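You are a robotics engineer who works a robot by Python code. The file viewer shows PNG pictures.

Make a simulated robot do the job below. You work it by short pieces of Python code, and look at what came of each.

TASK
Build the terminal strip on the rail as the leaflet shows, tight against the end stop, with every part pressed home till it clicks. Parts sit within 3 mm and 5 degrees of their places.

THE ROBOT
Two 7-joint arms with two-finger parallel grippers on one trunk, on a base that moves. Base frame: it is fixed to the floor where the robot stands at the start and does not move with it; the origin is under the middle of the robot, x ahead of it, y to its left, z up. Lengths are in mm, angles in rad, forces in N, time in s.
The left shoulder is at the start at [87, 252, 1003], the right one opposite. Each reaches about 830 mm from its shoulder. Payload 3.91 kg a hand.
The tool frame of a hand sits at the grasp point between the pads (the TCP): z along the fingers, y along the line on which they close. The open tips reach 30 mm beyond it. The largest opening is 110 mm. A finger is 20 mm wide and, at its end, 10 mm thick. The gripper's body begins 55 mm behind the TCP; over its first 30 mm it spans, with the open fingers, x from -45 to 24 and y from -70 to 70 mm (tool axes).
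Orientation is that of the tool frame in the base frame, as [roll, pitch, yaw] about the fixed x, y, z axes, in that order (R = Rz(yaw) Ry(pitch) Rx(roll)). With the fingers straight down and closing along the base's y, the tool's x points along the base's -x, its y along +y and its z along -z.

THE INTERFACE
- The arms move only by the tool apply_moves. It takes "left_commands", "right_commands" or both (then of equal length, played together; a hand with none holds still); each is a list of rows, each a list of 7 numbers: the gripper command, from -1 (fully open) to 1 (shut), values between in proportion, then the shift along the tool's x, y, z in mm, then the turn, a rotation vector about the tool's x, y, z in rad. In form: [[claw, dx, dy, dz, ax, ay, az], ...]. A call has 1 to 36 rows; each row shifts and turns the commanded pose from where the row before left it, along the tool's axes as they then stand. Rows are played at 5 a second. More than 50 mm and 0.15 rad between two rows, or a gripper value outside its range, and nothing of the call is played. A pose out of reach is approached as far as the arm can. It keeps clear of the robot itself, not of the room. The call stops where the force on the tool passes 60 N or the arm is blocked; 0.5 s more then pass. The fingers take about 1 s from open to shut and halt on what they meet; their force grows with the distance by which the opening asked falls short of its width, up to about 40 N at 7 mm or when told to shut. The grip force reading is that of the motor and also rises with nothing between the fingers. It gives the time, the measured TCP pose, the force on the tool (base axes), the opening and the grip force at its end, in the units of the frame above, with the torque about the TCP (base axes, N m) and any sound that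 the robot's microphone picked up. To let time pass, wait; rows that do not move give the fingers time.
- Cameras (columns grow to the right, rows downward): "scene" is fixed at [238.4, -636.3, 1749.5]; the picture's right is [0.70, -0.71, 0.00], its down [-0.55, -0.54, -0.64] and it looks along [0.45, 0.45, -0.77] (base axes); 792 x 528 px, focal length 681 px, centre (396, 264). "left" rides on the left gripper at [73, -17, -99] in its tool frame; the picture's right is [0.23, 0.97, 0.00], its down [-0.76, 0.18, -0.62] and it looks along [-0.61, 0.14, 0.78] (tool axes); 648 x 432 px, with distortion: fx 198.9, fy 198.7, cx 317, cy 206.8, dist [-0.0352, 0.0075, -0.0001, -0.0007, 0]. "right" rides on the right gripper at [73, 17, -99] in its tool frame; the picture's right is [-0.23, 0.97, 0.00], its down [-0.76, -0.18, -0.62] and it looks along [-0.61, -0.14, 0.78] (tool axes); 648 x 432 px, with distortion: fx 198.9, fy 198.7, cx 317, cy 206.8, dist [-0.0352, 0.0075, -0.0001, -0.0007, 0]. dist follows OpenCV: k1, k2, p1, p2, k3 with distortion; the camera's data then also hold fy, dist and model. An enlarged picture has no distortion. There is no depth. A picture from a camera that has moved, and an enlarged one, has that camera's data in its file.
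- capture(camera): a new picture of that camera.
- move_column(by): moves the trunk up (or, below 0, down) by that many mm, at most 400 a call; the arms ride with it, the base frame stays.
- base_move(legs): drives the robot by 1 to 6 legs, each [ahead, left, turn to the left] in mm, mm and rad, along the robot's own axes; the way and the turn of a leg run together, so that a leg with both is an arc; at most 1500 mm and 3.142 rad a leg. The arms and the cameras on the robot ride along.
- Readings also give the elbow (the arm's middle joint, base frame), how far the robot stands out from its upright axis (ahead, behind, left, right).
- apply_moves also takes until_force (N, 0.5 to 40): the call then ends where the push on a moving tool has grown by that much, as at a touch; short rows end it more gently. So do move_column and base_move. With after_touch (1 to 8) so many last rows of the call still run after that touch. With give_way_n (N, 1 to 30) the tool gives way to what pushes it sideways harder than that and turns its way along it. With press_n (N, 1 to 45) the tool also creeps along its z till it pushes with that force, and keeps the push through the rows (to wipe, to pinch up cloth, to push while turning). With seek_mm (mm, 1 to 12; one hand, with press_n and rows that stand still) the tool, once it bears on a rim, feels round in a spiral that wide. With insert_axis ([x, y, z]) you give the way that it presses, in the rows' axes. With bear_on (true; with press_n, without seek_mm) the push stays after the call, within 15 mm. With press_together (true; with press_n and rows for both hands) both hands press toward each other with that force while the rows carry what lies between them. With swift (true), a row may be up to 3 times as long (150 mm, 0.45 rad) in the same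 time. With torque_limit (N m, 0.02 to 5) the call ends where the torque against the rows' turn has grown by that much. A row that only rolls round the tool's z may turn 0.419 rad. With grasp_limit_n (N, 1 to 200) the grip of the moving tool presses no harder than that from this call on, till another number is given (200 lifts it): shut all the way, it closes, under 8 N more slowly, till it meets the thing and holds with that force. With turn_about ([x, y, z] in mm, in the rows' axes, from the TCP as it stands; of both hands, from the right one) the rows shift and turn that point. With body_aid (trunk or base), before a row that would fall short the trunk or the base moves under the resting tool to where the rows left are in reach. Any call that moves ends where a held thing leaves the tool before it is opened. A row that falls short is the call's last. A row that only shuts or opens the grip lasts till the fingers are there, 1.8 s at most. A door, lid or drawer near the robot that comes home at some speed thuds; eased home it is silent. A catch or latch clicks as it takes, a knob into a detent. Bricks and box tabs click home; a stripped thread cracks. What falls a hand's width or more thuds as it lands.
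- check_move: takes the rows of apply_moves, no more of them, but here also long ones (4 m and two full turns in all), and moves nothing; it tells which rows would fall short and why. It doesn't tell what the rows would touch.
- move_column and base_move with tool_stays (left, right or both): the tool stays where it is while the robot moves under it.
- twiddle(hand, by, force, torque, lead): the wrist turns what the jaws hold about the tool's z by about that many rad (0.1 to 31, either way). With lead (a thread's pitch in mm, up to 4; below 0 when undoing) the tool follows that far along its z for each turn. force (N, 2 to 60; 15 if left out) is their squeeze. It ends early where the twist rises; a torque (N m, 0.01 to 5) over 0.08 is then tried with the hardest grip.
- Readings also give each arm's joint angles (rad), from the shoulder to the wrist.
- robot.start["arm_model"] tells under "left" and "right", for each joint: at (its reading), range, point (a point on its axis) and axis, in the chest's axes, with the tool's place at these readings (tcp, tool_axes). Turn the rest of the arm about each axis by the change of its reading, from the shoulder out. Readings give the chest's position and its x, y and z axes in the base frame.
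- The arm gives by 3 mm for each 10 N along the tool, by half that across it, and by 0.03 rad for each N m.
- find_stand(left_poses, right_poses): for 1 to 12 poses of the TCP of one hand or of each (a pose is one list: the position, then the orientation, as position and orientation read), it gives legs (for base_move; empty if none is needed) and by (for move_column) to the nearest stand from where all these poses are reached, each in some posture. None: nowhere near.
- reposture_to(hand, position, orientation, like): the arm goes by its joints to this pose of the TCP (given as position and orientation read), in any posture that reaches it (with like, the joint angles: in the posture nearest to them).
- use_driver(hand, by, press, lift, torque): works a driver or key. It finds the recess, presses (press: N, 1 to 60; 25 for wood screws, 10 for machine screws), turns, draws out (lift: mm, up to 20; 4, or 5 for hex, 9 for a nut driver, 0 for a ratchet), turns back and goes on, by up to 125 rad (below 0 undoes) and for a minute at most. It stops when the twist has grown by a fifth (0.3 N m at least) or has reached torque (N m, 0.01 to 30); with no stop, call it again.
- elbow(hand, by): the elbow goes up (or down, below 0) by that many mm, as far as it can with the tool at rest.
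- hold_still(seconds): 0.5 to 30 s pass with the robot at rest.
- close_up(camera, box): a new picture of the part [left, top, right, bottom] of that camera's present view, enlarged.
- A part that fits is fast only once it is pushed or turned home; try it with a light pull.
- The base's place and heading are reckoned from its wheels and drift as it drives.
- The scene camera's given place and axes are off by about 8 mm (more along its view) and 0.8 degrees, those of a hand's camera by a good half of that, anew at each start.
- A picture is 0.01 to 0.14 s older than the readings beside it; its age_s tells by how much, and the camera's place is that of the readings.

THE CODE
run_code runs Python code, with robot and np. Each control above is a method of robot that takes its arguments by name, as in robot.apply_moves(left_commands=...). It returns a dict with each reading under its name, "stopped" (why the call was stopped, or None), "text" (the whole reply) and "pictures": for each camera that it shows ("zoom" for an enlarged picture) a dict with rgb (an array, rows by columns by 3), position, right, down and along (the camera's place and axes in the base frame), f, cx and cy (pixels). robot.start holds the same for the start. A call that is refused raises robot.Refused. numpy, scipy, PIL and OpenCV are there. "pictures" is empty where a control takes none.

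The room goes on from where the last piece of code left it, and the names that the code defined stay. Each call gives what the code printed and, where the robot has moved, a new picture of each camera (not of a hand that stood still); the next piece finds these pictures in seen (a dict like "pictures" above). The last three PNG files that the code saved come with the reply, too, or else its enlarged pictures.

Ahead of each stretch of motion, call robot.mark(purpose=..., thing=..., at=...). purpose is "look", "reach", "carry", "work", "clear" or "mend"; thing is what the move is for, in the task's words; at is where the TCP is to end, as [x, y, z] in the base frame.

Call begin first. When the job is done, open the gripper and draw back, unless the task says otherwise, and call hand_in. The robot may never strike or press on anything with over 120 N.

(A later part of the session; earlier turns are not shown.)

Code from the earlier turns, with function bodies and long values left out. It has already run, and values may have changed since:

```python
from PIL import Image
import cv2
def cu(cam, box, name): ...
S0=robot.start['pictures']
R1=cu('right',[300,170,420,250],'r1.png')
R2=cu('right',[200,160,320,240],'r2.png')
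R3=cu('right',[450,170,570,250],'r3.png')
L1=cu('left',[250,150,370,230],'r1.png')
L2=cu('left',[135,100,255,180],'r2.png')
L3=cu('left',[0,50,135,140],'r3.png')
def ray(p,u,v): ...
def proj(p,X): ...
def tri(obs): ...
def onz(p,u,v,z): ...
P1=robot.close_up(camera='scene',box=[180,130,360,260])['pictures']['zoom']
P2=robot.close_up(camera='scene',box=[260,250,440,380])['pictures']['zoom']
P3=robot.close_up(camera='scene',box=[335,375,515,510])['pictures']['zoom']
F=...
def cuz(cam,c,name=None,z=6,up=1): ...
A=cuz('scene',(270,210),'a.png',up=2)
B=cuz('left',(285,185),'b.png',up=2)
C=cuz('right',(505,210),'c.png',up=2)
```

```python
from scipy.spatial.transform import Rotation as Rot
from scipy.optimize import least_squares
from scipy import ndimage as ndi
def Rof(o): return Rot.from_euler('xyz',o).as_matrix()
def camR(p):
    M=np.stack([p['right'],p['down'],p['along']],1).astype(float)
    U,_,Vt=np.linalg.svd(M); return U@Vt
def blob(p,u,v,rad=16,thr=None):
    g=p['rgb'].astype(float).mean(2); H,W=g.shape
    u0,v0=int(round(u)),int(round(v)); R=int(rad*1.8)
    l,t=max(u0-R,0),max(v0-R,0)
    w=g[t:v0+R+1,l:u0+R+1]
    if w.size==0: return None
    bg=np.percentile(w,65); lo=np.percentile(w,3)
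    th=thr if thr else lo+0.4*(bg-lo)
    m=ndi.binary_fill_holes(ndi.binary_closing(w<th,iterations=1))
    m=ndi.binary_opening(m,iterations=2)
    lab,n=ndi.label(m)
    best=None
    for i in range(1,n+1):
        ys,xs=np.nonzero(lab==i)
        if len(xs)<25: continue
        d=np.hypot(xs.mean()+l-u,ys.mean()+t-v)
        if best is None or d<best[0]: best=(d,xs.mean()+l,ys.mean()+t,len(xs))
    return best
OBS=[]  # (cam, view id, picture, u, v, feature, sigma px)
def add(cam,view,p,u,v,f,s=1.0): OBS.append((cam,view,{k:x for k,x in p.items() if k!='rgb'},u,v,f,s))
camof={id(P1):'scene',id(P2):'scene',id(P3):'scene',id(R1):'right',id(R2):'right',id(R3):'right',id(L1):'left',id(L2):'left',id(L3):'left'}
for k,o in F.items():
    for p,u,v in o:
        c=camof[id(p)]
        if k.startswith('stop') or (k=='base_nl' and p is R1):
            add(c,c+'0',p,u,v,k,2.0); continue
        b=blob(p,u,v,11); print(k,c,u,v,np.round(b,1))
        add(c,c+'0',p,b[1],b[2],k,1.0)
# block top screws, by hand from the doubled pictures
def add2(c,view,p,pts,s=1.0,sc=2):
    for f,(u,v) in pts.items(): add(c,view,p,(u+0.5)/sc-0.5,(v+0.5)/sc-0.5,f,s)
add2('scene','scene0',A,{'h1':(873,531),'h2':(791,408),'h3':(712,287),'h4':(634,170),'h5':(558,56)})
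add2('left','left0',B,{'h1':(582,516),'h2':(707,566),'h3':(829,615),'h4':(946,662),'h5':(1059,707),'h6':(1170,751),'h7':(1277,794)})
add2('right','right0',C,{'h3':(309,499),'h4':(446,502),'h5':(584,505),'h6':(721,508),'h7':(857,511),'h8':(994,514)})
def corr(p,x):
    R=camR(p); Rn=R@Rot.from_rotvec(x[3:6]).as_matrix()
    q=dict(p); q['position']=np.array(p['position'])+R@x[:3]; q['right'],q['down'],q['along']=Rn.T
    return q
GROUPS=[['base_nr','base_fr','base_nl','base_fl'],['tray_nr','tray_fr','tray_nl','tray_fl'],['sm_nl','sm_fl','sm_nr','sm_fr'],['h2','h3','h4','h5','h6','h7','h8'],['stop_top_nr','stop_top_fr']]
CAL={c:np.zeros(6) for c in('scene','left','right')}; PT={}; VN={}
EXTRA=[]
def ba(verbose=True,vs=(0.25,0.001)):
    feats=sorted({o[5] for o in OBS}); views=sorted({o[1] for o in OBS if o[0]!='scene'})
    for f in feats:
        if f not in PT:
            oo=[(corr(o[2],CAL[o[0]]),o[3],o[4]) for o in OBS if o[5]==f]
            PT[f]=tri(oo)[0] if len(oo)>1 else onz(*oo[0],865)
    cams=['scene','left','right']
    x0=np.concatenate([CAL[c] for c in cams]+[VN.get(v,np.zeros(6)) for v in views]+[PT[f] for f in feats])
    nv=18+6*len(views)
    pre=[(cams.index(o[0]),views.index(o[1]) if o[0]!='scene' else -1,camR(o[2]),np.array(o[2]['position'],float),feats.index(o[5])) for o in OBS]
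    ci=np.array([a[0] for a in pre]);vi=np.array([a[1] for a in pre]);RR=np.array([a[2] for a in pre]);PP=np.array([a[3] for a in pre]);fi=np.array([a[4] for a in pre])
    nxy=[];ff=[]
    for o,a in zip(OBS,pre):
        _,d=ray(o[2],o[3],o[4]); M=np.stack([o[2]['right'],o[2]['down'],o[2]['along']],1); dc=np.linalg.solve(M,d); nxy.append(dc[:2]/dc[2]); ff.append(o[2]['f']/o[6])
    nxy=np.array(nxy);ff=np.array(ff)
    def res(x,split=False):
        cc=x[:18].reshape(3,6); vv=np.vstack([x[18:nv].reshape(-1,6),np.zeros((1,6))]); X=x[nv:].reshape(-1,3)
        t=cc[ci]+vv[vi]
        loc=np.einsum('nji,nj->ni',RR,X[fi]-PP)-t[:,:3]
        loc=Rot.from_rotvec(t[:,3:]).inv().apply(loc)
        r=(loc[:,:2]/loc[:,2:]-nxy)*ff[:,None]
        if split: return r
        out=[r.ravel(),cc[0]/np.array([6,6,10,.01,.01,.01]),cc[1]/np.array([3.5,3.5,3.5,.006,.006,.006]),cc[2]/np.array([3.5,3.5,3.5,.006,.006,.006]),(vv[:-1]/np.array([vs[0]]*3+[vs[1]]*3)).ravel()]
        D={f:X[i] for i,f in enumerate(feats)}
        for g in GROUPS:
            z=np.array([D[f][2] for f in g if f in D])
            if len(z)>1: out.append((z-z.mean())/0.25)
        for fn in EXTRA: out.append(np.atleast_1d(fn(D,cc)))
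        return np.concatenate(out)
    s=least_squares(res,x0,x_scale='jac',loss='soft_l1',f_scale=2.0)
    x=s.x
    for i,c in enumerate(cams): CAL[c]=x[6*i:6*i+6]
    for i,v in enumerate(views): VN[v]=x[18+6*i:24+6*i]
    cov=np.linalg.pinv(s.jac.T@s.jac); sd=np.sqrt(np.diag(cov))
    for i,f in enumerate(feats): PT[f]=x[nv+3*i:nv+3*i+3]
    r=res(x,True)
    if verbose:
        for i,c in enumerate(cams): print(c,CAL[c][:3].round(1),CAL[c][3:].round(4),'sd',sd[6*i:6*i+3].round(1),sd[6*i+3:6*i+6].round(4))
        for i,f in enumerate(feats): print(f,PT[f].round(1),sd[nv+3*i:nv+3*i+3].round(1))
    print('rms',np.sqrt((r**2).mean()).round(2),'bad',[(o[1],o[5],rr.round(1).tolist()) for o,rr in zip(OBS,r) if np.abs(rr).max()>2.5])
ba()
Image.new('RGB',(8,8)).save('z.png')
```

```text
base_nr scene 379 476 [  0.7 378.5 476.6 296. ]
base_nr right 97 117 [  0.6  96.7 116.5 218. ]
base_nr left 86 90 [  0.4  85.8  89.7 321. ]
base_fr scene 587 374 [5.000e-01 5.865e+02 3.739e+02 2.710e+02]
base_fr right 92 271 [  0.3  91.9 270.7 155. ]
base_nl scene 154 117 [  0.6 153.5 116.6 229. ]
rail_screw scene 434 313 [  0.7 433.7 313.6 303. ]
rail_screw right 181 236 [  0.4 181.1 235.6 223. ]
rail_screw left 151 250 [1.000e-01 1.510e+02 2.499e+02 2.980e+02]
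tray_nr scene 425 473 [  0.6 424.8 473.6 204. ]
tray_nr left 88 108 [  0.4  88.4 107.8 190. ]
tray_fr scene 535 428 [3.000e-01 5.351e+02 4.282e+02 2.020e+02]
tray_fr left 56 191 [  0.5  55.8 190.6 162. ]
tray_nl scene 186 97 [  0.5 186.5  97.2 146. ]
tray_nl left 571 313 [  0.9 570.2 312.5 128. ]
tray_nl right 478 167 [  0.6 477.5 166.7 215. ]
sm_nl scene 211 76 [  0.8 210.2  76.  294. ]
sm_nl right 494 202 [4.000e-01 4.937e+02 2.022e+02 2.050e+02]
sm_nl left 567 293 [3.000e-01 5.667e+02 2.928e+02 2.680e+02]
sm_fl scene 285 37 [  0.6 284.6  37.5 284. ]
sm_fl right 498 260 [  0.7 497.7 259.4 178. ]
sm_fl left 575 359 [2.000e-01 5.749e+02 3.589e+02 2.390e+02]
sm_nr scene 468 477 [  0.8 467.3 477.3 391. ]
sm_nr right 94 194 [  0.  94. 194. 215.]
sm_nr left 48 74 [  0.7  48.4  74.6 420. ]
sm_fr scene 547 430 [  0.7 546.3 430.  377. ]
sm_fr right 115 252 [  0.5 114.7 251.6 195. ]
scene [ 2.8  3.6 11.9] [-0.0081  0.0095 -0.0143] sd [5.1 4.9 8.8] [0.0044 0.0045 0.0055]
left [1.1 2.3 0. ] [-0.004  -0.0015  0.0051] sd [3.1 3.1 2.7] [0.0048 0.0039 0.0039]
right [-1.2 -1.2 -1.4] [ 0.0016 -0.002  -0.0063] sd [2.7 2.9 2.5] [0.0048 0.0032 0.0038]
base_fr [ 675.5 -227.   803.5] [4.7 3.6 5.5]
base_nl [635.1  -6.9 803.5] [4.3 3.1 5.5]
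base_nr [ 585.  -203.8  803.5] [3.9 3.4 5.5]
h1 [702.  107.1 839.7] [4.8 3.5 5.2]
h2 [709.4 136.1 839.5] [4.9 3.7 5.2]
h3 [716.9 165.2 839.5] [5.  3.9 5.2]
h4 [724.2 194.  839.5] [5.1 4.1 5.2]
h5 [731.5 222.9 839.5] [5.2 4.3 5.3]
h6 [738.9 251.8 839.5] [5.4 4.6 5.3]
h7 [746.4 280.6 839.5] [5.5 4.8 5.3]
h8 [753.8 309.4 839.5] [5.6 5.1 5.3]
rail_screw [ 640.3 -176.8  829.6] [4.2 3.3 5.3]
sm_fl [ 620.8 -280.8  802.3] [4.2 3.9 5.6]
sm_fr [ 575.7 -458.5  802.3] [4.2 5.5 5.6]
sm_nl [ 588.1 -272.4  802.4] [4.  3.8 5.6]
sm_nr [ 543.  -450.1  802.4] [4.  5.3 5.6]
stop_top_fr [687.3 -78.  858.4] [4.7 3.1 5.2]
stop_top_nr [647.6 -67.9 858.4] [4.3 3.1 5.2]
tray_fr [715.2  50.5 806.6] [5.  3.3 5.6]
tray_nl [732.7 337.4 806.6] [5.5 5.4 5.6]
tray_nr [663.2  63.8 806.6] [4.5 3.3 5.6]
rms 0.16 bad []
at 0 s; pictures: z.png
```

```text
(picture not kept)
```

```python
d=PT['h8']-PT['h2']; TH=np.arctan2(-d[0],d[1]); print('yaw',np.degrees(TH), 'base', np.degrees(np.arctan2(*( (PT['base_nl']-PT['base_nr'])[:2]*[-1,1]))),'small',np.degrees(np.arctan2(*( (PT['sm_nl']-PT['sm_nr'])[:2]*[-1,1]))))
def setB(th):
    global TH,U,V,BM
    TH=th; U=np.array([np.cos(th),np.sin(th),0]); V=np.array([-np.sin(th),np.cos(th),0]); BM=np.stack([U,V,[0,0,1]],1)
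setB(TH)
toB=lambda X: np.array(X,float)@BM
frB=lambda b: BM@np.array(b,float)
for f in PT: print(f,toB(PT[f]).round(1))
def onB(p,u,v,ax,val):
    o,d=ray(p,u,v); o=toB(o); d=toB(d); return o+d*(val-o[ax])/d[ax]
Ac=corr(A,CAL['scene']); Bc=corr(B,CAL['left'])
h=lambda u,v:((u+.5)/2-.5,(v+.5)/2-.5)
def T(*obs): 
    X,e=tri(obs); return toB(X).round(1),e
print('yellow top near -v',T((Ac,*h(845,663)),(Bc,*h(462,424))))
print('yellow top far -v',T((Ac,*h(1067,577)),(Bc,*h(411,552))))
print('yellow top near +v',T((Ac,*h(831,643)),(Bc,*h(480,431))))
print('black top near -v',T((Ac,*h(767,609)),(Bc,*h(594,436))))
print('black top near +v',T((Ac,*h(734,561)),(Bc,*h(641,454))))
print('black top far -v',T((Ac,*h(1015,515)),(Bc,*h(529,570))))
print('black top far +v',T((Ac,*h(982,467)),(Bc,*h(577,587))))
print('grey ear near -v',T((Ac,*h(669,491)),(Bc,*h(720,478))))
print('grey ear near +v',T((Ac,*h(644,453)),(Bc,*h(760,494))))
print('screw',T((Ac,*h(724,411)),(Bc,*h(723,544))),T((Ac,*h(851,361)),(Bc,*h(688,611))))
vb=toB(PT['h2'])[1]-6
for n,q in dict(ear_n=(669,491),ear_f=(942,391),top_n=(720,433),top_f=(876,371),foot_n=(683,603),foot_b=(697,630),waist=(694,555),notch=(708,475)).items(): print(n,onB(Ac,*h(*q),1,vb).round(1))
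```

```text
yaw -14.362426343537571 base -14.27850896929809 small -14.242027729267162
base_fr [710.7 -52.3 803.5]
base_nl [617.  150.8 803.5]
base_nr [617.3 -52.3 803.5]
h1 [653.5 277.9 839.7]
h2 [653.5 307.8 839.5]
h3 [653.5 337.9 839.5]
h4 [653.4 367.6 839.5]
h5 [653.3 397.3 839.5]
h6 [653.4 427.3 839.5]
h7 [653.5 457.  839.5]
h8 [653.5 486.7 839.5]
rail_screw [664.1 -12.4 829.6]
sm_fl [ 671.1 -118.   802.3]
sm_fr [ 671.5 -301.3  802.3]
sm_nl [ 637.3 -118.   802.4]
sm_nr [ 637.7 -301.4  802.4]
stop_top_fr [685.2  94.9 858.4]
stop_top_nr [644.2  94.9 858.4]
tray_fr [680.3 226.3 806.6]
tray_nl [626.1 508.6 806.6]
tray_nr [626.6 226.3 806.6]
yellow top near -v (array([635.9, 246.1, 849.7]), [0.2, 0.2])
yellow top far -v (array([672.2, 246.6, 849.3]), [0.5, 0.5])
yellow top near +v (array([635.5, 250.1, 850.4]), [0.3, 0.3])
black top near -v (array([633.8, 273. , 837.7]), [0.0, 0.0])
black top near +v (array([633.2, 283.7, 838.3]), [0.2, 0.2])
black top far -v (array([674.3, 272.5, 837.5]), [0.2, 0.2])
black top far +v (array([674. , 284. , 837.5]), [0.0, 0.0])
grey ear near -v (array([630.5, 301.3, 839.1]), [0.0, 0.0])
grey ear near +v (array([630.5, 310.8, 838.8]), [0.0, 0.0])
screw (array([643. , 307.8, 844.1]), [0.1, 0.1]) (array([664. , 307.9, 844.1]), [0.2, 0.2])
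ear_n [630.6 301.8 838.6]
ear_f [675.6 301.8 837.4]
top_n [640.1 301.8 846.3]
top_f [665.8 301.8 846.7]
foot_n [629.3 301.8 814.5]
foot_b [630.6 301.8 807.7]
waist [632.5 301.8 823.6]
notch [637.  301.8 838.8]
at 0 s; pictures: none, as the robot has not moved
```

```python
setB(np.radians(-14.28))
ST=dict(robot.start)
def pose(h): return np.array(ST[h+'_position'],float),Rof(ST[h+'_orientation'])
def Rdown(xdir):
    x=np.array(xdir,float); x/=np.linalg.norm(x); z=np.array([0,0,-1.]); return np.stack([x,np.cross(z,x),z],1)
def rows_from(p0,R0,poses):
    rows=[]
    for p,R,g in poses:
        rows.append([float(g)]+list(map(float,R0.T@(p-p0)))+list(map(float,Rot.from_matrix(R0.T@R).as_rotvec())))
        p0,R0=p,R
    return rows
p0,R0=pose('left')
for nm,xd in(('cam on free side',-V),('cam on stop side',V)):
    R=Rdown(xd)
    ps=[(frB([653.5,302,950]),R,-1),(frB([653.5,302,855]),R,-1),(frB([653.5,482,855]),R,-1),(frB([664,85,950]),R,-1),(frB([664,85,875]),R,-1),(frB([664,10,875]),R,-1)]
    print(nm); print(robot.check_move(left_commands=rows_from(p0,R0,ps))['text'])
Sc=corr(S0['scene'],CAL['scene'])
for q in[(434,347),(677,506),(396,47),(136,130)]: print(toB(onz(Sc,*q,798)).round(0),onz(Sc,*q,798).round(0))
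```

```text
cam on free side
left hand would fall short: row 1, 3, 4, 5, 6 (row 1: the arm is stretched; short by 4.0 mm and 0.017 rad; no clear posture reaches the last pose from here; it does with the base 71.0 mm ahead and -71.0 to the left; with body_aid the robot looks for a place from which the rows are in reach)
cam on stop side
left hand would fall short: row 1, 2, 3, 4, 5, 6 (row 1: joint 6, 7 at its end (1 is at the shoulder); short by 186.0 mm and 1.012 rad; no clear posture reaches the last pose from here; it does with the base 71.0 mm ahead and -71.0 to the left; with body_aid the robot looks for a place from which the rows are in reach)
[760. -89. 798.] [ 714. -273.  798.]
[ 912. -476.  798.] [ 766. -686.  798.]
[1136.  665.  798.] [1265.  364.  798.]
[507. 672. 798.] [658. 526. 798.]
at 0 s; pictures: scene
```

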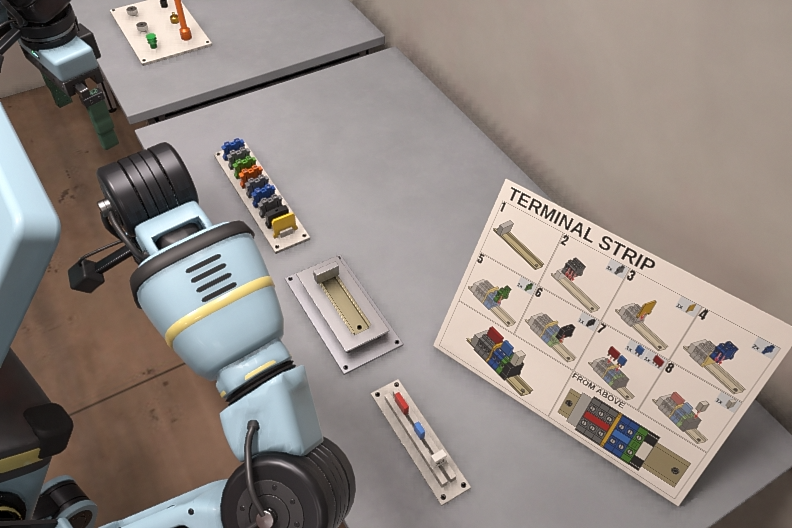

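```python
AM=robot.start['arm_model']
def fk(h,q):
    m=AM[h]; R=np.eye(3); t=np.zeros(3); pts=[]
    for i in range(7):
        a=np.array(m['axis'][i]); p=np.array(m['point'][i]); pts.append(R@p+t)
        Ri=Rot.from_rotvec(a/np.linalg.norm(a)*(q[i]-m['at'][i])).as_matrix()
        t=R@(p-Ri@p)+t; R=R@Ri
    return R@np.array(m['tcp'])+t, R@np.array(m['tool_axes']).T, pts
CP=np.array(robot.start['chest position']); CA=np.array(robot.start['chest axes']).T
for hh in('left','right'):
    p,R,_=fk(hh,AM[hh]['at']); print(CP+CA@p, Rot.from_matrix(CA@R).as_euler('xyz').round(3))
def ik(h,p,R,q0,stand):
    bu,bv,dz=stand
    pl=toB(p)-[bu,bv,dz]; Rl=BM.T@R
    pc=CA.T@(pl-CP); Rc=CA.T@Rl
    rg=np.array(AM[h]['range']); mid=rg.mean(1); hw=(rg[:,1]-rg[:,0])/2
    def f(q):
        a,b,_=fk(h,q); return np.r_[(a-pc),200*Rot.from_matrix(b.T@Rc).as_rotvec(),0.5*((q-mid)/hw)**4]
    s=least_squares(f,np.clip(q0,rg[:,0]+.01,rg[:,1]-.01),bounds=(rg[:,0],rg[:,1]),max_nfev=60)
    return s.x,np.linalg.norm(s.fun[:6]),np.minimum(s.x-rg[:,0],rg[:,1]-s.x)
Rl=Rdown(-V)
Lp=[[653.5,302,950],[653.5,482,855],[653.5,482,930],[664,85,930],[664,10,875]]
Rp=[[654,-150,930],[654,-270,850],[664,80,940],[664,10,890]]
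for stand in([140,100,0],[170,100,0],[200,100,0],[170,60,0]):
    print('stand',stand)
    q=np.array(AM['left']['at'])
    for b in Lp:
        q,e,m=ik('left',frB(b),Rl,q,stand); print(' L',b,q.round(2),round(e,1),m.min().round(2),m.argmin()+1)
    for nm,Rr in(('+V',Rdown(V)),('-U',Rdown(-U))):
        q=np.array(AM['right']['at'])
        for b in Rp:
            q,e,m=ik('right',frB(b),Rr,q,stand); print(' R',nm,b,q.round(2),round(e,1),m.min().round(2),m.argmin()+1)
eul=lambda R: list(map(float,Rot.from_matrix(R).as_euler('xyz')))
print(robot.find_stand(left_poses=[list(map(float,frB(b)))+eul(Rl) for b in Lp],right_poses=[list(map(float,frB(b)))+eul(Rdown(V)) for b in Rp])['text'])
```

```text
[ 462.70582  153.6     1176.5279 ] [-3.139e+00  1.000e-03 -3.141e+00]
[ 400.81246 -162.6     1101.78308] [3.142 0.    3.142]
stand [140, 100, 0]
 L [653.5, 302, 950] [ 2.54  0.73 -1.62  1.78 -1.28  1.69 -0.52] 0.0 0.31 6
 L [653.5, 482, 855] [ 2.32  1.15 -1.61  1.79 -1.5   1.63 -0.93] 0.0 0.37 6
 L [653.5, 482, 930] [ 2.49  1.11 -1.62  1.73 -1.4   1.77 -0.94] 0.0 0.24 6
 L [664, 85, 930] [ 2.5   0.14 -1.64  1.42 -1.27  1.6  -0.3 ] 0.0 0.41 6
 L [664, 10, 875] [ 2.39 -0.07 -1.66  1.23 -1.35  1.54 -0.28] 0.0 0.33 2
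 R +V [654, -150, 930] [ 2.5   0.85 -1.63  1.81 -1.33  1.69 -0.6 ] 0.0 0.32 6
 R +V [654, -270, 850] [ 2.31  1.12 -1.62  1.81 -1.51  1.62 -0.89] 0.0 0.39 6
 R +V [664, 80, 940] [ 2.52  0.24 -1.63  1.49 -1.26  1.61 -0.32] 0.0 0.39 6
 R +V [664, 10, 890] [ 2.43  0.44 -1.66  1.68 -1.35  1.56 -0.35] 0.0 0.44 6
 R -U [654, -150, 930] [ 2.5   0.85 -1.62  1.81 -1.33  1.7  -2.17] 0.0 0.31 6
 R -U [654, -270, 850] [ 2.31  1.12 -1.61  1.81 -1.51  1.62 -2.46] 0.0 0.38 6
 R -U [664, 80, 940] [ 2.51  0.24 -1.62  1.49 -1.26  1.62 -1.89] 0.0 0.39 6
 R -U [664, 10, 890] [ 2.43  0.45 -1.66  1.68 -1.36  1.57 -1.92] 0.0 0.44 6
stand [170, 100, 0]
 L [653.5, 302, 950] [ 2.54  0.78 -1.59  1.9  -1.26  1.7  -0.44] 0.0 0.31 6
 L [653.5, 482, 855] [ 2.3   1.22 -1.58  1.91 -1.5   1.65 -0.88] 0.0 0.36 6
 L [653.5, 482, 930] [ 2.48  1.19 -1.58  1.85 -1.39  1.79 -0.88] 0.0 0.22 6
 L [664, 85, 930] [ 2.5   0.18 -1.61  1.55 -1.27  1.59 -0.2 ] 0.0 0.41 6
 L [664, 10, 875] [ 2.4  -0.04 -1.65  1.37 -1.35  1.53 -0.18] 0.0 0.36 2
 R +V [654, -150, 930] [ 2.5   0.91 -1.61  1.93 -1.31  1.7  -0.53] 0.0 0.31 6
 R +V [654, -270, 850] [ 2.3   1.2  -1.59  1.93 -1.51  1.63 -0.84] 0.0 0.37 6
 R +V [664, 80, 940] [ 2.52  0.27 -1.6   1.62 -1.25  1.61 -0.22] 0.0 0.4 6
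 R +V [664, 10, 890] [ 2.44  0.48 -1.64  1.8  -1.35  1.56 -0.26] 0.0 0.45 6
 R -U [654, -150, 930] [ 2.5   0.91 -1.6   1.93 -1.32  1.7  -2.1 ] 0.0 0.3 6
 R -U [654, -270, 850] [ 2.29  1.2  -1.58  1.93 -1.51  1.64 -2.41] 0.0 0.37 6
 R -U [664, 80, 940] [ 2.52  0.27 -1.6   1.62 -1.26  1.61 -1.79] 0.0 0.39 6
 R -U [664, 10, 890] [ 2.43  0.48 -1.64  1.8  -1.35  1.56 -1.83] 0.0 0.44 6
stand [200, 100, 0]
 L [653.5, 302, 950] [ 2.54  0.83 -1.56  2.01 -1.24  1.71 -0.36] 0.0 0.3 6
 L [653.5, 482, 855] [ 2.27  1.3  -1.53  2.02 -1.5   1.66 -0.84] 0.0 0.34 6
 L [653.5, 482, 930] [ 2.46  1.26 -1.53  1.96 -1.37  1.81 -0.84] 0.0 0.19 6
 L [664, 85, 930] [ 2.5   0.2  -1.59  1.66 -1.26  1.59 -0.11] 0.0 0.42 6
 L [664, 10, 875] [ 2.41 -0.02 -1.63  1.49 -1.35  1.52 -0.07] 0.0 0.38 2
 R +V [654, -150, 930] [ 2.5   0.96 -1.57  2.05 -1.3   1.71 -0.46] 0.0 0.3 6
 R +V [654, -270, 850] [ 2.27  1.27 -1.55  2.04 -1.51  1.65 -0.8 ] 0.0 0.36 6
 R +V [664, 80, 940] [ 2.52  0.29 -1.58  1.73 -1.25  1.61 -0.13] 0.0 0.4 6
 R +V [664, 10, 890] [ 2.44  0.51 -1.63  1.92 -1.35  1.56 -0.17] 0.0 0.45 6
 R -U [654, -150, 930] [ 2.5   0.96 -1.57  2.05 -1.3   1.71 -2.03] 0.0 0.29 6
 R -U [654, -270, 850] [ 2.27  1.27 -1.54  2.04 -1.51  1.65 -2.37] 0.0 0.36 6
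 R -U [664, 80, 940] [ 2.52  0.29 -1.58  1.73 -1.25  1.61 -1.7 ] 0.0 0.4 6
 R -U [664, 10, 890] [ 2.44  0.51 -1.62  1.92 -1.35  1.56 -1.74] 0.0 0.45 6
stand [170, 60, 0]
 L [653.5, 302, 950] [ 2.54  0.88 -1.6   1.91 -1.28  1.73 -0.52] 0.0 0.28 6
 L [653.5, 482, 855] [ 2.28  1.28 -1.55  1.85 -1.52  1.66 -1.  ] 0.0 0.34 6
 L [653.5, 482, 930] [ 2.47  1.24 -1.56  1.79 -1.42  1.82 -1.  ] 0.0 0.19 6
 L [664, 85, 930] [ 2.5   0.29 -1.61  1.64 -1.27  1.6  -0.22] 0.0 0.41 6
 L [664, 10, 875] [ 2.41  0.08 -1.65  1.5  -1.35  1.52 -0.17] 0.0 0.48 2
 R +V [654, -150, 930] [ 2.51  0.81 -1.61  1.92 -1.3   1.67 -0.44] 0.0 0.33 6
 R +V [654, -270, 850] [ 2.31  1.12 -1.61  1.96 -1.49  1.62 -0.73] 0.0 0.39 6
 R +V [664, 80, 940] [ 2.52  0.15 -1.6   1.52 -1.25  1.61 -0.21] 0.0 0.4 6
 R +V [664, 10, 890] [ 2.44  0.37 -1.64  1.73 -1.34  1.55 -0.22] 0.0 0.46 6
 R -U [654, -150, 930] [ 2.5   0.81 -1.6   1.92 -1.3   1.68 -2.01] 0.0 0.33 6
 R -U [654, -270, 850] [ 2.31  1.12 -1.6   1.96 -1.5   1.62 -2.3 ] 0.0 0.39 6
 R -U [664, 80, 940] [ 2.52  0.15 -1.6   1.52 -1.25  1.61 -1.78] 0.0 0.4 6
 R -U [664, 10, 890] [ 2.43  0.37 -1.64  1.73 -1.34  1.55 -1.79] 0.0 0.45 6
legs: [[225.0, -75.0, 0.0]]
by: 100.0
at 0 s; pictures: scene
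```

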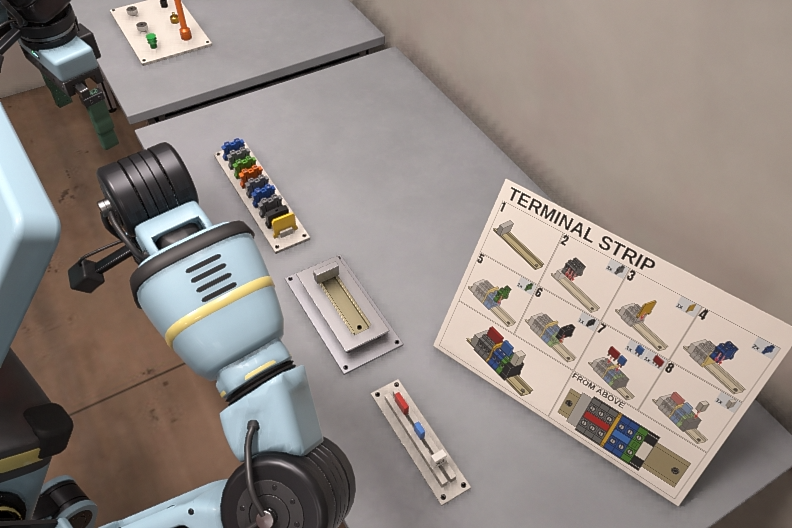

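```python
def upd(r):
    for k,v in r.items():
        if k not in('pictures','text'): ST[k]=v
    return r
robot.mark(purpose='reach',thing='grey terminal block',at=list(map(float,frB([624,214,1176]))))
r=upd(robot.base_move(legs=[[166,40,float(TH)]]))
print(r['text'])
```

```text
clock: 1.8
left_position: [656.4, 55.0, 1176.7]
left_orientation: [-3.139, 0.0, 2.895]
left_ft_force: [-0.8, 0.1, 0.0]
left_moment: [0.02, 0.03, -0.02]
left_opening: 109.9
left_grip_force: 0.2
left_joint angles: [2.96, 0.478, -1.571, 1.386, -0.92, 2.011, -2.082]
left_elbow: [560.3, 312.4, 1220.0]
right_position: [517.4, -235.6, 1101.2]
right_orientation: [3.141, -0.002, 2.894]
right_ft_force: [0.6, 0.2, 0.5]
right_moment: [-0.01, 0.0, -0.01]
right_opening: 110.1
right_grip_force: 0.1
right_joint angles: [2.679, 0.632, -1.243, 1.843, -0.972, 2.011, -1.724]
right_elbow: [389.2, -474.2, 1144.3]
trunk travel left (down, up): [-263.0, 252.0]
robot x, y, heading: [166.9, 21.6, -0.243]
stands out: [513.0, 320.0, 446.0, 498.0]
chest position: [237.5, 1.0, 1014.0]
chest axes: [[0.7887, -0.1988, -0.5818], [0.2443, 0.9697, -0.0001], [0.5642, -0.1421, 0.8133]]
at 2 s; pictures: scene, right, left
```

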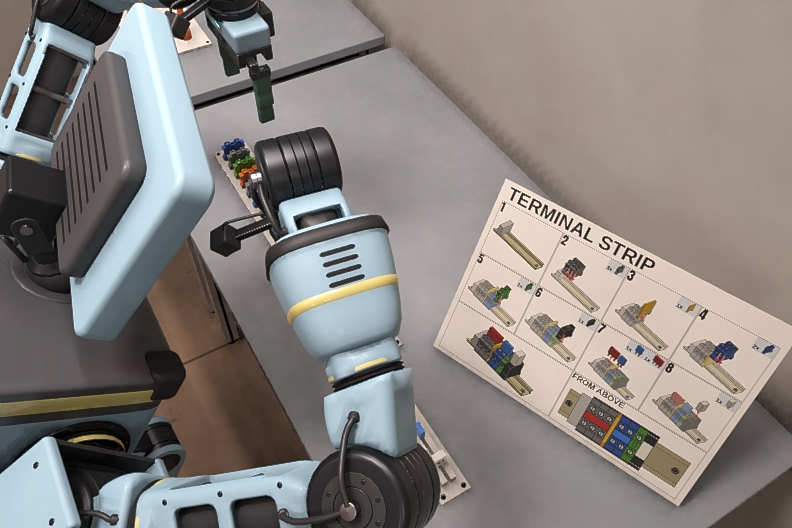

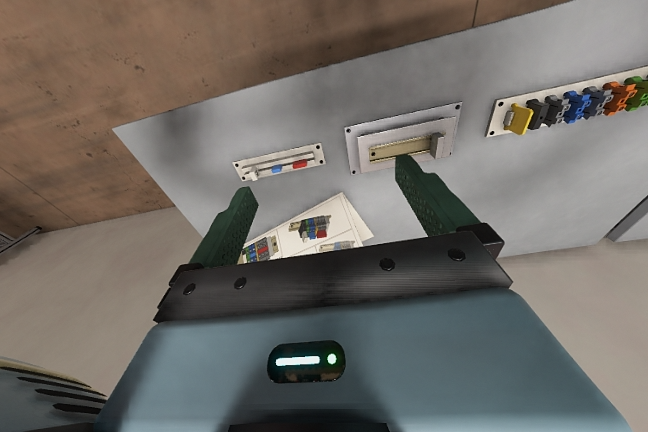

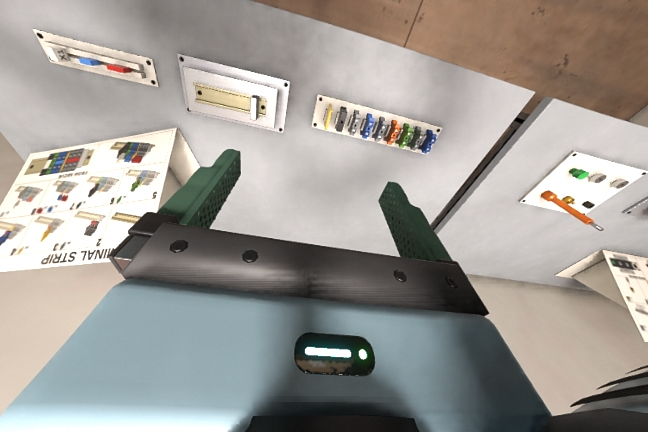

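```python
from PIL import ImageDraw
PT['base_fl']=frB([710.5,150.8,803.5]); PT['tray_fl']=frB([680,508.6,806.6]); PT['rail_screw2']=frB([664.1,112,829.6])
STAND0=np.zeros(3)
def ba(verbose=True,vs=(0.25,0.001),show=None):
    global STAND0
    feats=sorted({o[5] for o in OBS}); views=sorted({o[1] for o in OBS if o[0]!='scene'})
    for f in feats:
        if f not in PT:
            oo=[(corr(o[2],CAL[o[0]]+VN.get(o[1],0)),o[3],o[4]) for o in OBS if o[5]==f]
            PT[f]=tri(oo)[0] if len(oo)>1 else onz(*oo[0],850)
    cams=['scene','left','right']
    x0=np.concatenate([CAL[c] for c in cams]+[VN.get(v,np.zeros(6)) for v in views]+[PT[f] for f in feats]+[STAND0])
    nv=18+6*len(views); P0=np.array([PT[f] for f in feats])
    ci=np.array([cams.index(o[0]) for o in OBS]);vi=np.array([views.index(o[1]) if o[0]!='scene' else -1 for o in OBS])
    RR=np.array([camR(o[2]) for o in OBS]);PP=np.array([o[2]['position'] for o in OBS],float);fi=np.array([feats.index(o[5]) for o in OBS])
    old=np.array([o[1].endswith('t0') or o[0]=='scene' for o in OBS])
    nxy=[];ff=[]
    for o in OBS:
        _,d=ray(o[2],o[3],o[4]); M=np.stack([o[2]['right'],o[2]['down'],o[2]['along']],1); dc=np.linalg.solve(M,d); nxy.append(dc[:2]/dc[2]); ff.append(o[2]['f']/o[6])
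    nxy=np.array(nxy);ff=np.array(ff)
    def res(x,split=False):
        cc=x[:18].reshape(3,6); vv=np.vstack([x[18:nv].reshape(-1,6),np.zeros((1,6))]); X=x[nv:-3].reshape(-1,3); s0=x[-3:]
        t=cc[ci]+vv[vi]; XX=X[fi].copy()
        XX[old]=Rot.from_rotvec([0,0,s0[2]]).apply(XX[old])+[s0[0],s0[1],0]
        loc=np.einsum('nji,nj->ni',RR,XX-PP)-t[:,:3]
        loc=Rot.from_rotvec(t[:,3:]).inv().apply(loc)
        r=(loc[:,:2]/loc[:,2:]-nxy)*ff[:,None]
        if split: return r
        out=[r.ravel(),cc[0]/np.array([6,6,10,.01,.01,.01]),cc[1]/np.array([3.5,3.5,3.5,.006,.006,.006]),cc[2]/np.array([3.5,3.5,3.5,.006,.006,.006]),(vv[:-1]/np.array([vs[0]]*3+[vs[1]]*3)).ravel(),s0/[3,3,.008],((X-P0)/50).ravel()]
        D={f:X[i] for i,f in enumerate(feats)}
        for g in GROUPS:
            z=np.array([D[f][2] for f in g if f in D])
            if len(z)>1: out.append((z-z.mean())/0.25)
        for fn in EXTRA: out.append(np.atleast_1d(fn(D,cc)))
        return np.concatenate(out)
    s=least_squares(res,x0,x_scale='jac',loss='soft_l1',f_scale=2.0)
    x=s.x; STAND0=x[-3:]
    for i,c in enumerate(cams): CAL[c]=x[6*i:6*i+6]
    for i,v in enumerate(views): VN[v]=x[18+6*i:24+6*i]
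    cov=np.linalg.pinv(s.jac.T@s.jac); sd=np.sqrt(np.diag(cov))
    for i,f in enumerate(feats): PT[f]=x[nv+3*i:nv+3*i+3]
    r=res(x,True)
    if verbose:
        for i,c in enumerate(cams): print(c,CAL[c][:3].round(1),CAL[c][3:].round(4),'sd',sd[6*i:6*i+3].round(1),sd[6*i+3:6*i+6].round(4))
        print('stand0',STAND0.round(4))
        for i,f in enumerate(feats):
            if show is None or f in show: print(f,toB(PT[f]).round(1),sd[nv+3*i:nv+3*i+3].round(1))
    print('rms',np.sqrt((r**2).mean()).round(2),'bad',[(o[1],o[5],rr.round(1).tolist()) for o,rr in zip(OBS,r) if np.abs(rr).max()>2.5])
def scene_cam(p):
    q=corr(p,CAL['scene']); Ri=Rot.from_rotvec([0,0,-STAND0[2]]).as_matrix()
    q['position']=Ri@(q['position']-[STAND0[0],STAND0[1],0])
    for k in('right','down','along'): q[k]=Ri@q[k]
    return q
def zoom_at(cam,full,X,z=6,view=None):
    uv=proj(corr(full,CAL[cam]),X)[0] if cam!='scene' else proj(scene_cam(full),X)[0]
    W,H=(792,528) if cam=='scene' else (648,432)
    if not(5<uv[0]<W-5 and 5<uv[1]<H-5): return None
    return cuz(cam,uv,z=z)
def survey(cam,view,feats,name='s.png'):
    full=robot.capture(camera=cam)['pictures'][cam]
    tiles=[];found={}
    for f in feats:
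        X=PT[f]; dep=(X-full['position'])@full['along']
        if dep<30: continue
        z=float(np.clip(dep/45,2,6))
        p=zoom_at(cam,full,X,z)
        if p is None: continue
        u,v=proj(corr(p,CAL[cam]),X)[0]
        rad=(2.6 if f[0]=='h' else 4.0)*p['f']/dep
        if not(rad<u<648-rad and rad<v<432-rad): continue
        b=blob(p,u,v,rad*(1.0 if f[0]=='h' else 1.3))
        if b is not None:
            b2=blob(p,b[1],b[2],rad*(0.9 if f[0]=='h' else 1.1))
            if b2 is not None: b=b2
        R=int(rad*3); t=Image.fromarray(p['rgb']).crop((int(u)-R,int(v)-R,int(u)+R,int(v)+R)).resize((120,120),Image.LANCZOS); dr=ImageDraw.Draw(t)
        dr.text((2,2),f,fill=(255,0,255))
        if b is not None:
            found[f]=(p,b[1],b[2]); x=(b[1]+.5-int(u)+R)*60/R; y=(b[2]+.5-int(v)+R)*60/R
            dr.line([x-5,y,x+5,y],fill=(255,0,0)); dr.line([x,y-5,x,y+5],fill=(255,0,0))
        tiles.append(t)
    n=len(tiles); M=Image.new('RGB',(120*min(n,8),120*((n+7)//8)))
    for i,t in enumerate(tiles): M.paste(t,(120*(i%8),120*(i//8)))
    M.save(name)
    return cam,view,found
def accept(sv,skip=()):
    cam,view,found=sv
    for f,(p,u,v) in found.items():
        if f not in skip: add(cam,view,p,u,v,f,1.0)
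ALLF=[f for f in PT if not f.startswith('stop')]
sL=survey('left','left1',ALLF,'sl.png'); sR=survey('right','right1',ALLF,'sr.png')
```

```text
at 2 s; pictures: sl.png, sr.png
```

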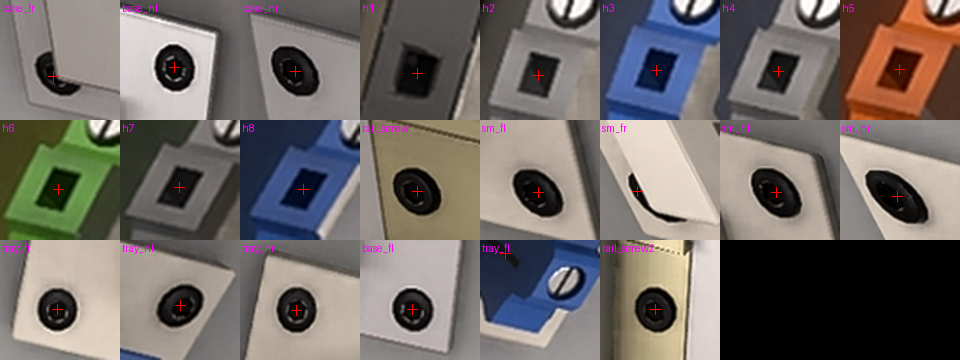

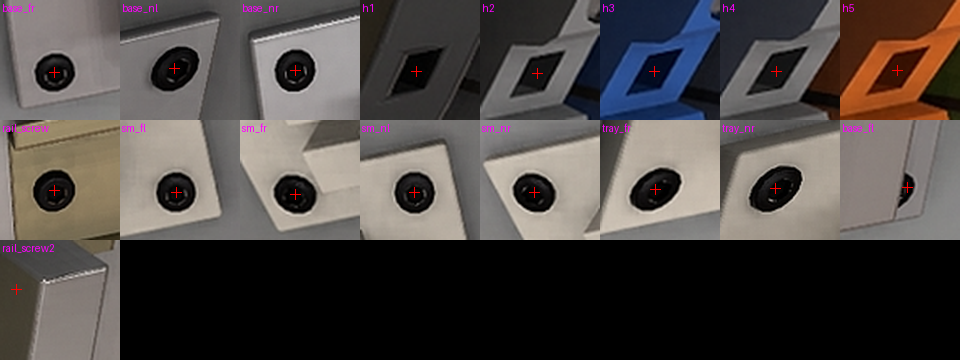

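```python
accept(sL,skip=('base_fr','sm_fr','tray_fl')); accept(sR,skip=('base_fl','rail_screw2'))
EXTRA.append(lambda D,cc:(D['rail_screw2'][2]-D['rail_screw'][2])/0.2)
ba()
def yaws():
    g=lambda a,b: round(float(np.degrees(np.arctan2(*((PT[a]-PT[b])[:2]*[-1,1])))),2)
    print('yaw blocks',g('h8','h2'),'tray',g('tray_nl','tray_nr'),'base',g('base_nl','base_nr'),'rail',g('rail_screw2','rail_screw'),'small',g('sm_nl','sm_nr'))
yaws()
from scipy.spatial.transform import Slerp
def path(h,wps,g0=None,step=40,rstep=0.13,start=None,nmin=2):
    """wps: list of (pos,R,grip); eased polyline with rounded corners"""
    p0,R0=start if start else pose(h)
    if g0 is None: g0=GRIP[h]
    P=[p0]+[np.array(w[0],float) for w in wps]; Rs=Rot.from_matrix([R0]+[w[1] for w in wps]); G=[g0]+[w[2] for w in wps]
    seg=[max(np.linalg.norm(P[i+1]-P[i])/step,(Rs[i].inv()*Rs[i+1]).magnitude()/rstep,1e-3) for i in range(len(wps))]
    S=np.r_[0,np.cumsum(seg)]; n=max(int(np.ceil(S[-1]))+1,nmin)
    w=np.ones(n)
    if n>=3: w[0]=w[-1]=0.5
    s=np.minimum(np.cumsum(w)/w.sum()*S[-1],S[-1]); sl=Slerp(S,Rs); P=np.array(P)
    out=[(np.array([np.interp(t,S,P[:,k]) for k in range(3)]),sl(t).as_matrix(),float(np.interp(t,S,G))) for t in s]
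    return rows_from(p0,R0,out)
GRIP={'left':-1,'right':-1}
gof=lambda mm: 1-2*mm/110
def padrows(a,b):
    n=max(len(a),len(b))
    return a+[[a[-1][0],0,0,0,0,0,0]]*(n-len(a)), b+[[b[-1][0],0,0,0,0,0,0]]*(n-len(b))
RL=Rdown(-V); RR_=Rdown(V)
a=path('left',[(frB([653.5,303,945]),RL,gof(66))]); b=path('right',[(frB([645,-275,965]),RR_,gof(40))])
a,b=padrows(a,b); print(len(a)); print(robot.check_move(left_commands=a,right_commands=b)['text'])
Image.new('RGB',(8,8)).save('z.png')
```

```text
scene [1.5 1.7 6.9] [-0.0085  0.0131 -0.0177] sd [4.5 4.4 6.7] [0.0039 0.0039 0.0047]
left [1.2 1.9 0.3] [-0.0069 -0.0039  0.0033] sd [2.8 2.7 2.5] [0.0029 0.003  0.0035]
right [-1.6 -1.9 -1.6] [-0.0041 -0.0027 -0.0069] sd [2.4 2.5 2.4] [0.0026 0.003  0.0035]
stand0 [ 1.5580e-01  2.1283e+00 -1.3000e-03]
base_fl [713.5 148.  803.8] [3.3 2.8 4.2]
base_fr [714.2 -55.6 803.8] [3.  2.7 4.2]
base_nl [619.7 147.8 803.8] [2.9 2.8 4.2]
base_nr [620.2 -55.7 803.8] [2.7 2.6 4.2]
h1 [656.1 275.4 840.2] [3.3 3.3 4. ]
h2 [656.1 305.3 840. ] [3.3 3.4 4. ]
h3 [656.  335.2 840. ] [3.4 3.6 4. ]
h4 [655.9 365.  840. ] [3.5 3.8 4. ]
h5 [655.8 394.8 840. ] [3.6 4.  4.1]
h6 [655.8 424.7 840. ] [3.7 4.2 4.1]
h7 [655.7 454.3 840. ] [3.8 4.4 4.1]
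h8 [655.7 484.  840. ] [3.9 4.6 4.1]
rail_screw [667.1 -15.6 830.1] [2.8 2.6 4.1]
rail_screw2 [666.7 110.2 830.1] [3.  2.6 4.1]
sm_fl [ 674.4 -121.6  802.7] [2.9 2.8 4.3]
sm_fr [ 674.9 -305.7  802.8] [3.  3.7 4.3]
sm_nl [ 640.4 -121.7  802.7] [2.8 2.8 4.3]
sm_nr [ 640.9 -305.7  802.8] [2.9 3.7 4.3]
stop_top_fr [688.1  92.2 858.8] [3.2 2.7 4.1]
stop_top_nr [646.9  92.1 858.8] [3.  2.7 4.1]
tray_fr [683.2 223.7 806.9] [3.3 3.  4.2]
tray_nl [628.6 505.8 806.9] [3.9 4.8 4.3]
tray_nr [629.4 223.6 806.9] [3.1 3.  4.2]
rms 0.19 bad []
yaw blocks -14.16 tray -14.12 base -14.13 rail -14.11 small -14.12
14
every row is in reach
at 2 s; pictures: scene, z.png
```

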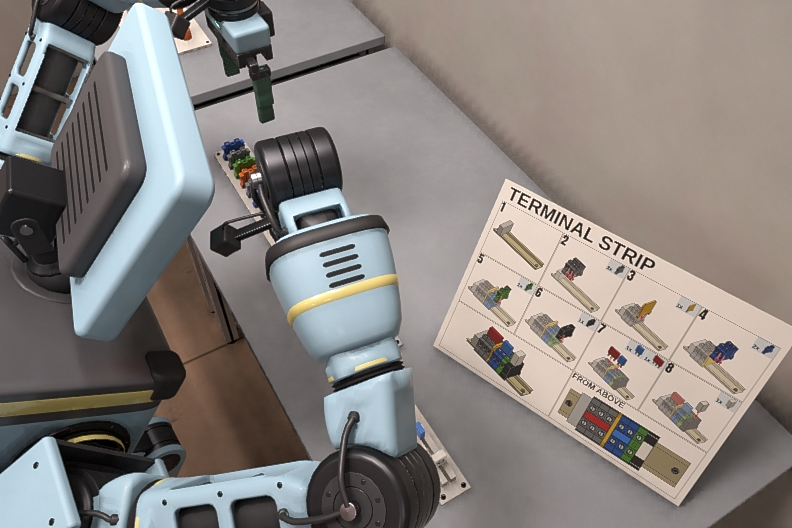

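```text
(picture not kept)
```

```python
setB(np.radians(-14.13)); RL=Rdown(-V); RR_=Rdown(V)
def rep(h,r=None):
    p,R=pose(h); Rn=RL if h=='left' else RR_
    e=BM.T@Rot.from_matrix(R@Rn.T).as_rotvec()
    print(h,'B',toB(p).round(1),'rot err(u,v,z)',e.round(4),'F(u,v,z)',toB(ST[h+'_ft_force']).round(1),'M',toB(ST[h+'_moment']).round(2),'open',ST[h+'_opening'],'grip',ST[h+'_grip_force'],'t',ST['clock'])
    if r is not None:
        if r['stopped']: print('  stopped:',r['stopped'])
        for l in r['text'].split('\n'):
            if not l.startswith(('left_','right_','clock','trunk','robot x','stands','chest','at ')): print('  >',l)
def mv(h,rows,**kw):
    r=upd(robot.apply_moves(**{h+'_commands':rows},**kw)); GRIP[h]=rows[-1][0]; rep(h,r); return r
def mark(purpose,thing,b): robot.mark(purpose=purpose,thing=thing,at=[float(x) for x in frB(b)])
tl=[655.4,303,925]
a=path('left',[(frB(tl),RL,gof(66))]); b=path('right',[(frB([648,-280,960]),RR_,gof(40))])
a,b=padrows(a,b)
mark('reach','grey terminal block',tl)
r=upd(robot.apply_moves(left_commands=a,right_commands=b)); GRIP['left']=a[-1][0]; GRIP['right']=b[-1][0]
rep('left',r); rep('right'); print(ST['left_joint angles'],ST['right_joint angles'],ST['chest position'])
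```

```text
left B [654.6 303.9 923.7] rot err(u,v,z) [-0.002   0.0026 -0.0016] F(u,v,z) [ 0.5  0.8 -0.1] M [0.02 0.   0.  ] open 66.2 grip 0.1 t 5.3
  > left joints allow a turn about the tool's z of: [2.443, -3.665]
  > right joints allow a turn about the tool's z of: [3.84, -2.269]
right B [ 649.  -280.4  960.7] rot err(u,v,z) [ 0.002  -0.0006  0.0018] F(u,v,z) [ 0.1 -0.5  0.5] M [ 0.    0.   -0.02] open 40.0 grip 0.3 t 5.3
[2.625, 0.867, -1.787, 1.892, -1.269, 1.597, -0.572] [2.52, 1.073, -1.543, 1.836, -1.33, 1.833, -0.778] [237.6, 1.1, 1013.9]
at 5 s; pictures: scene, right, left
```

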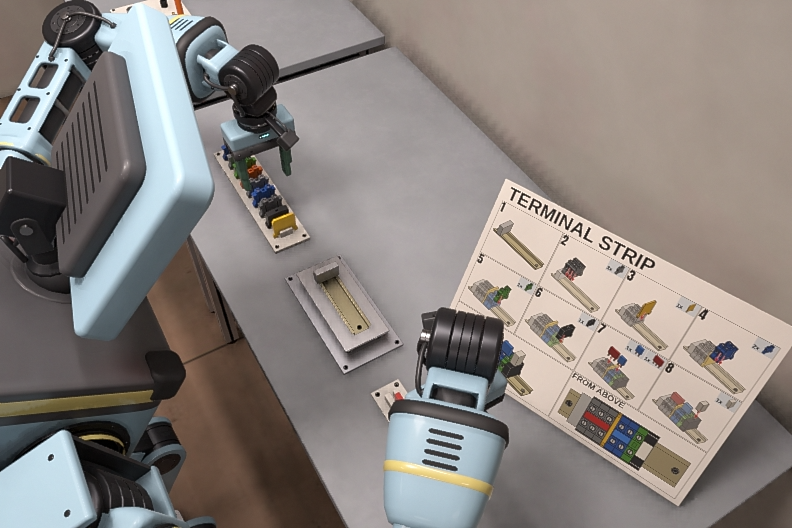

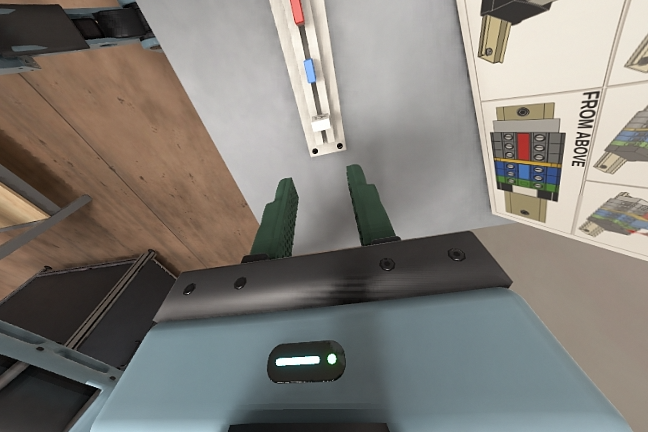

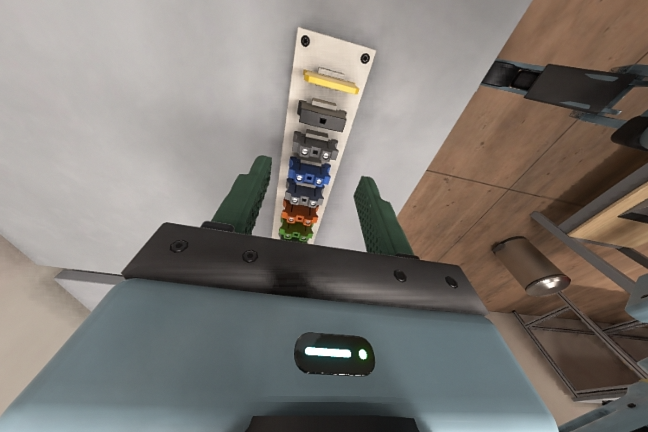

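```python
sL=survey('left','left2',['tray_nr','tray_fr','h1','h2','h3','h4','h5','h6'],'sl.png'); sR=survey('right','right2',['sm_nr','sm_fr'],'sr.png')
FL=cuz('left',(315,170),'f.png',z=4,up=2)
```

```text
at 5 s; pictures: sl.png, sr.png, f.png
```

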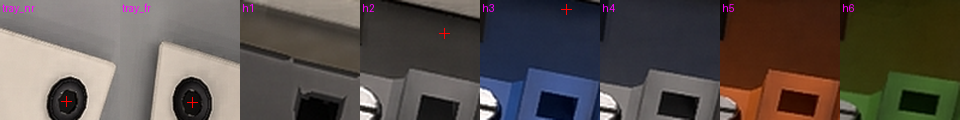

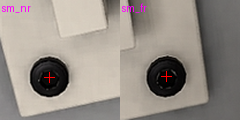

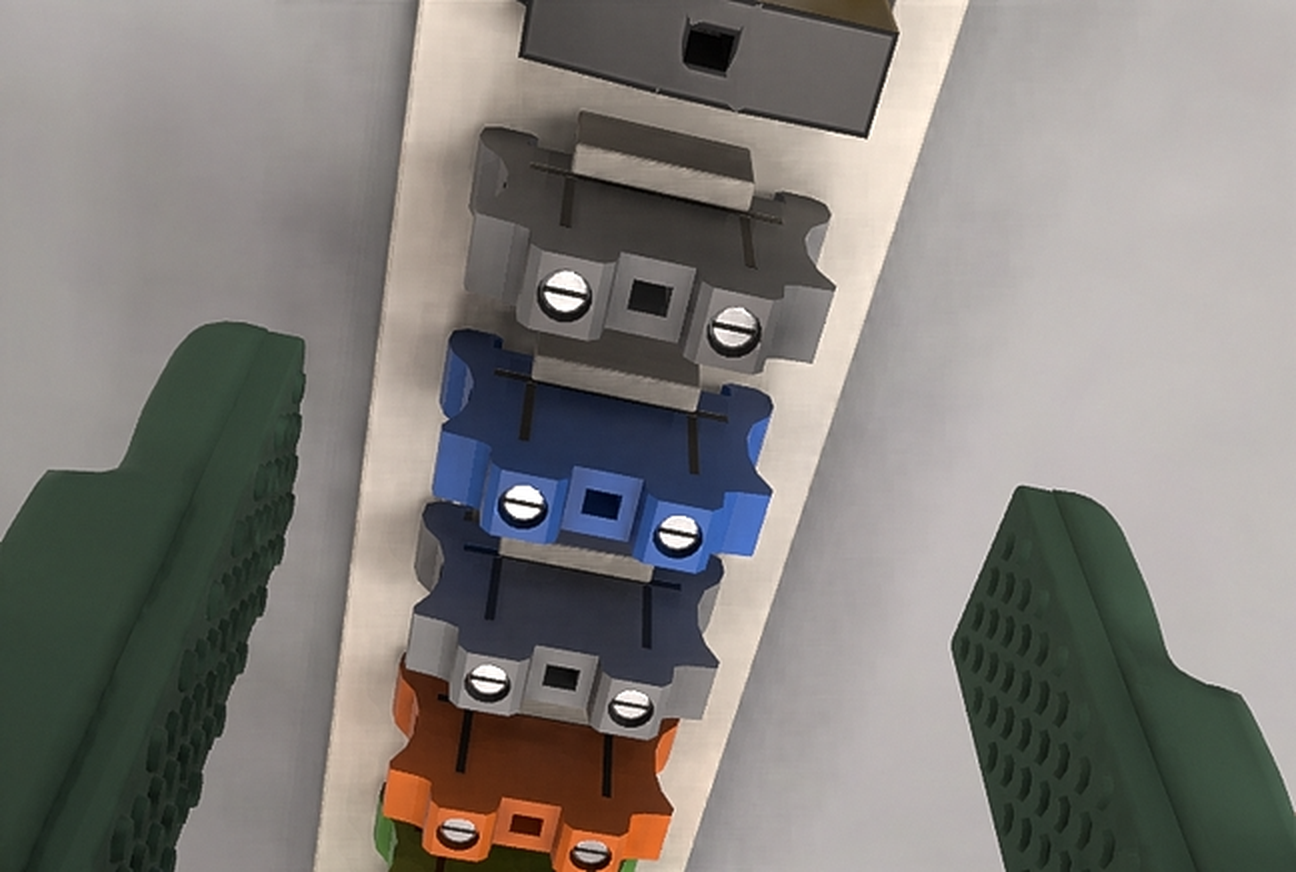

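```python
accept(sL,skip=('h1','h2','h3','h4','h5','h6')); accept(sR)
for f,(u,v) in {'h1':(710,50),'h2':(650,297),'h3':(602,504),'h4':(561,678),'h5':(526,825)}.items():
    b=blob(FL,*h(u,v),10); print(f,h(u,v),np.round(b,1)); add('left','left2',FL,b[1],b[2],f,1.0 if f!='h1' else 2.0)
ba(); yaws()
def tool_ray(hn,p,u,v,view=None,ps=None):
    o,d=ray(corr(p,CAL[hn]),u,v); t,R=ps if ps else pose(hn)
    return R.T@(o-t),R.T@d
def tool_on(hn,p,u,v,ax,val,ps=None):
    o,d=tool_ray(hn,p,u,v,ps=ps); return o+d*(val-o[ax])/d[ax]
for q in[(304,338),(1017,487),(951,645)]: print(q,tool_on('left',FL,*h(*q),2,30).round(1))
print(tool_ray('left',FL,0,0)[0])
Image.new('RGB',(8,8)).save('z.png')
```

```text
h1 (354.75, 24.75) [  1.  354.1  24.  437. ]
h2 (324.75, 148.25) [  0.6 324.4 148.7 288. ]
h3 (300.75, 251.75) [2.000e-01 3.005e+02 2.517e+02 2.120e+02]
h4 (280.25, 338.75) [3.000e-01 2.802e+02 3.385e+02 1.560e+02]
h5 (262.75, 412.25) [1.000e-01 2.627e+02 4.121e+02 1.220e+02]
scene [0.  1.3 4.6] [-0.0095  0.0111 -0.0206] sd [3.8 4.2 2.9] [0.0035 0.0033 0.0033]
left [ 3.4 -1.7 -1.8] [-0.0074 -0.0027  0.0003] sd [0.8 1.8 2.2] [0.0026 0.0014 0.002 ]
right [-1.8 -4.5 -4. ] [-0.0041 -0.0011 -0.0094] sd [0.8 1.9 2.1] [0.0025 0.0015 0.0021]
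stand0 [-1.4880e-01  1.3613e+00 -7.0000e-04]
base_fl [709.9 147.5 803.6] [0.6 0.7 2.7]
base_fr [710.9 -56.3 803.6] [0.6 0.5 2.7]
base_nl [616.1 147.3 803.7] [0.5 0.5 2.7]
base_nr [616.8 -56.3 803.6] [0.4 0.4 2.7]
h1 [652.3 274.7 840.4] [0.6 0.6 2.7]
h2 [652.3 304.6 840.3] [0.6 0.6 2.7]
h3 [652.2 334.5 840.2] [0.7 0.6 2.7]
h4 [652.1 364.3 840.2] [0.8 0.6 2.7]
h5 [652.  394.1 840.3] [0.8 0.7 2.7]
h6 [651.9 423.7 840.2] [0.9 0.7 2.7]
h7 [651.9 453.3 840.2] [1.  0.7 2.7]
h8 [651.8 483.  840.2] [1.1 0.8 2.7]
rail_screw [663.6 -16.2 830. ] [0.4 0.5 2.7]
rail_screw2 [663.1 109.6 830. ] [0.5 0.6 2.7]
sm_fl [ 671.  -122.3  802.5] [0.5 0.5 2.8]
sm_fr [ 671.6 -306.7  802.5] [0.6 0.6 2.8]
sm_nl [ 637.  -122.4  802.5] [0.4 0.5 2.8]
sm_nr [ 637.7 -306.8  802.4] [0.6 0.6 2.8]
stop_top_fr [684.6  91.7 858.8] [1.3 1.  3. ]
stop_top_nr [643.4  91.5 858.8] [1.2 1.  3. ]
tray_fr [679.5 223.  807.1] [0.5 0.5 2.7]
tray_nl [624.8 504.8 807.2] [1.1 0.8 2.7]
tray_nr [625.7 222.9 807.1] [0.5 0.5 2.7]
rms 0.22 bad []
yaw blocks -13.96 tray -13.95 base -13.94 rail -13.91 small -13.93
(304, 338) [ 11.2 -31.6  30. ]
(1017, 487) [11.3 35.4 30. ]
(951, 645) [-7.6 35.6 30. ]
[  77.62107592  -13.96119594 -100.13589712]
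at 5 s; pictures: z.png
```

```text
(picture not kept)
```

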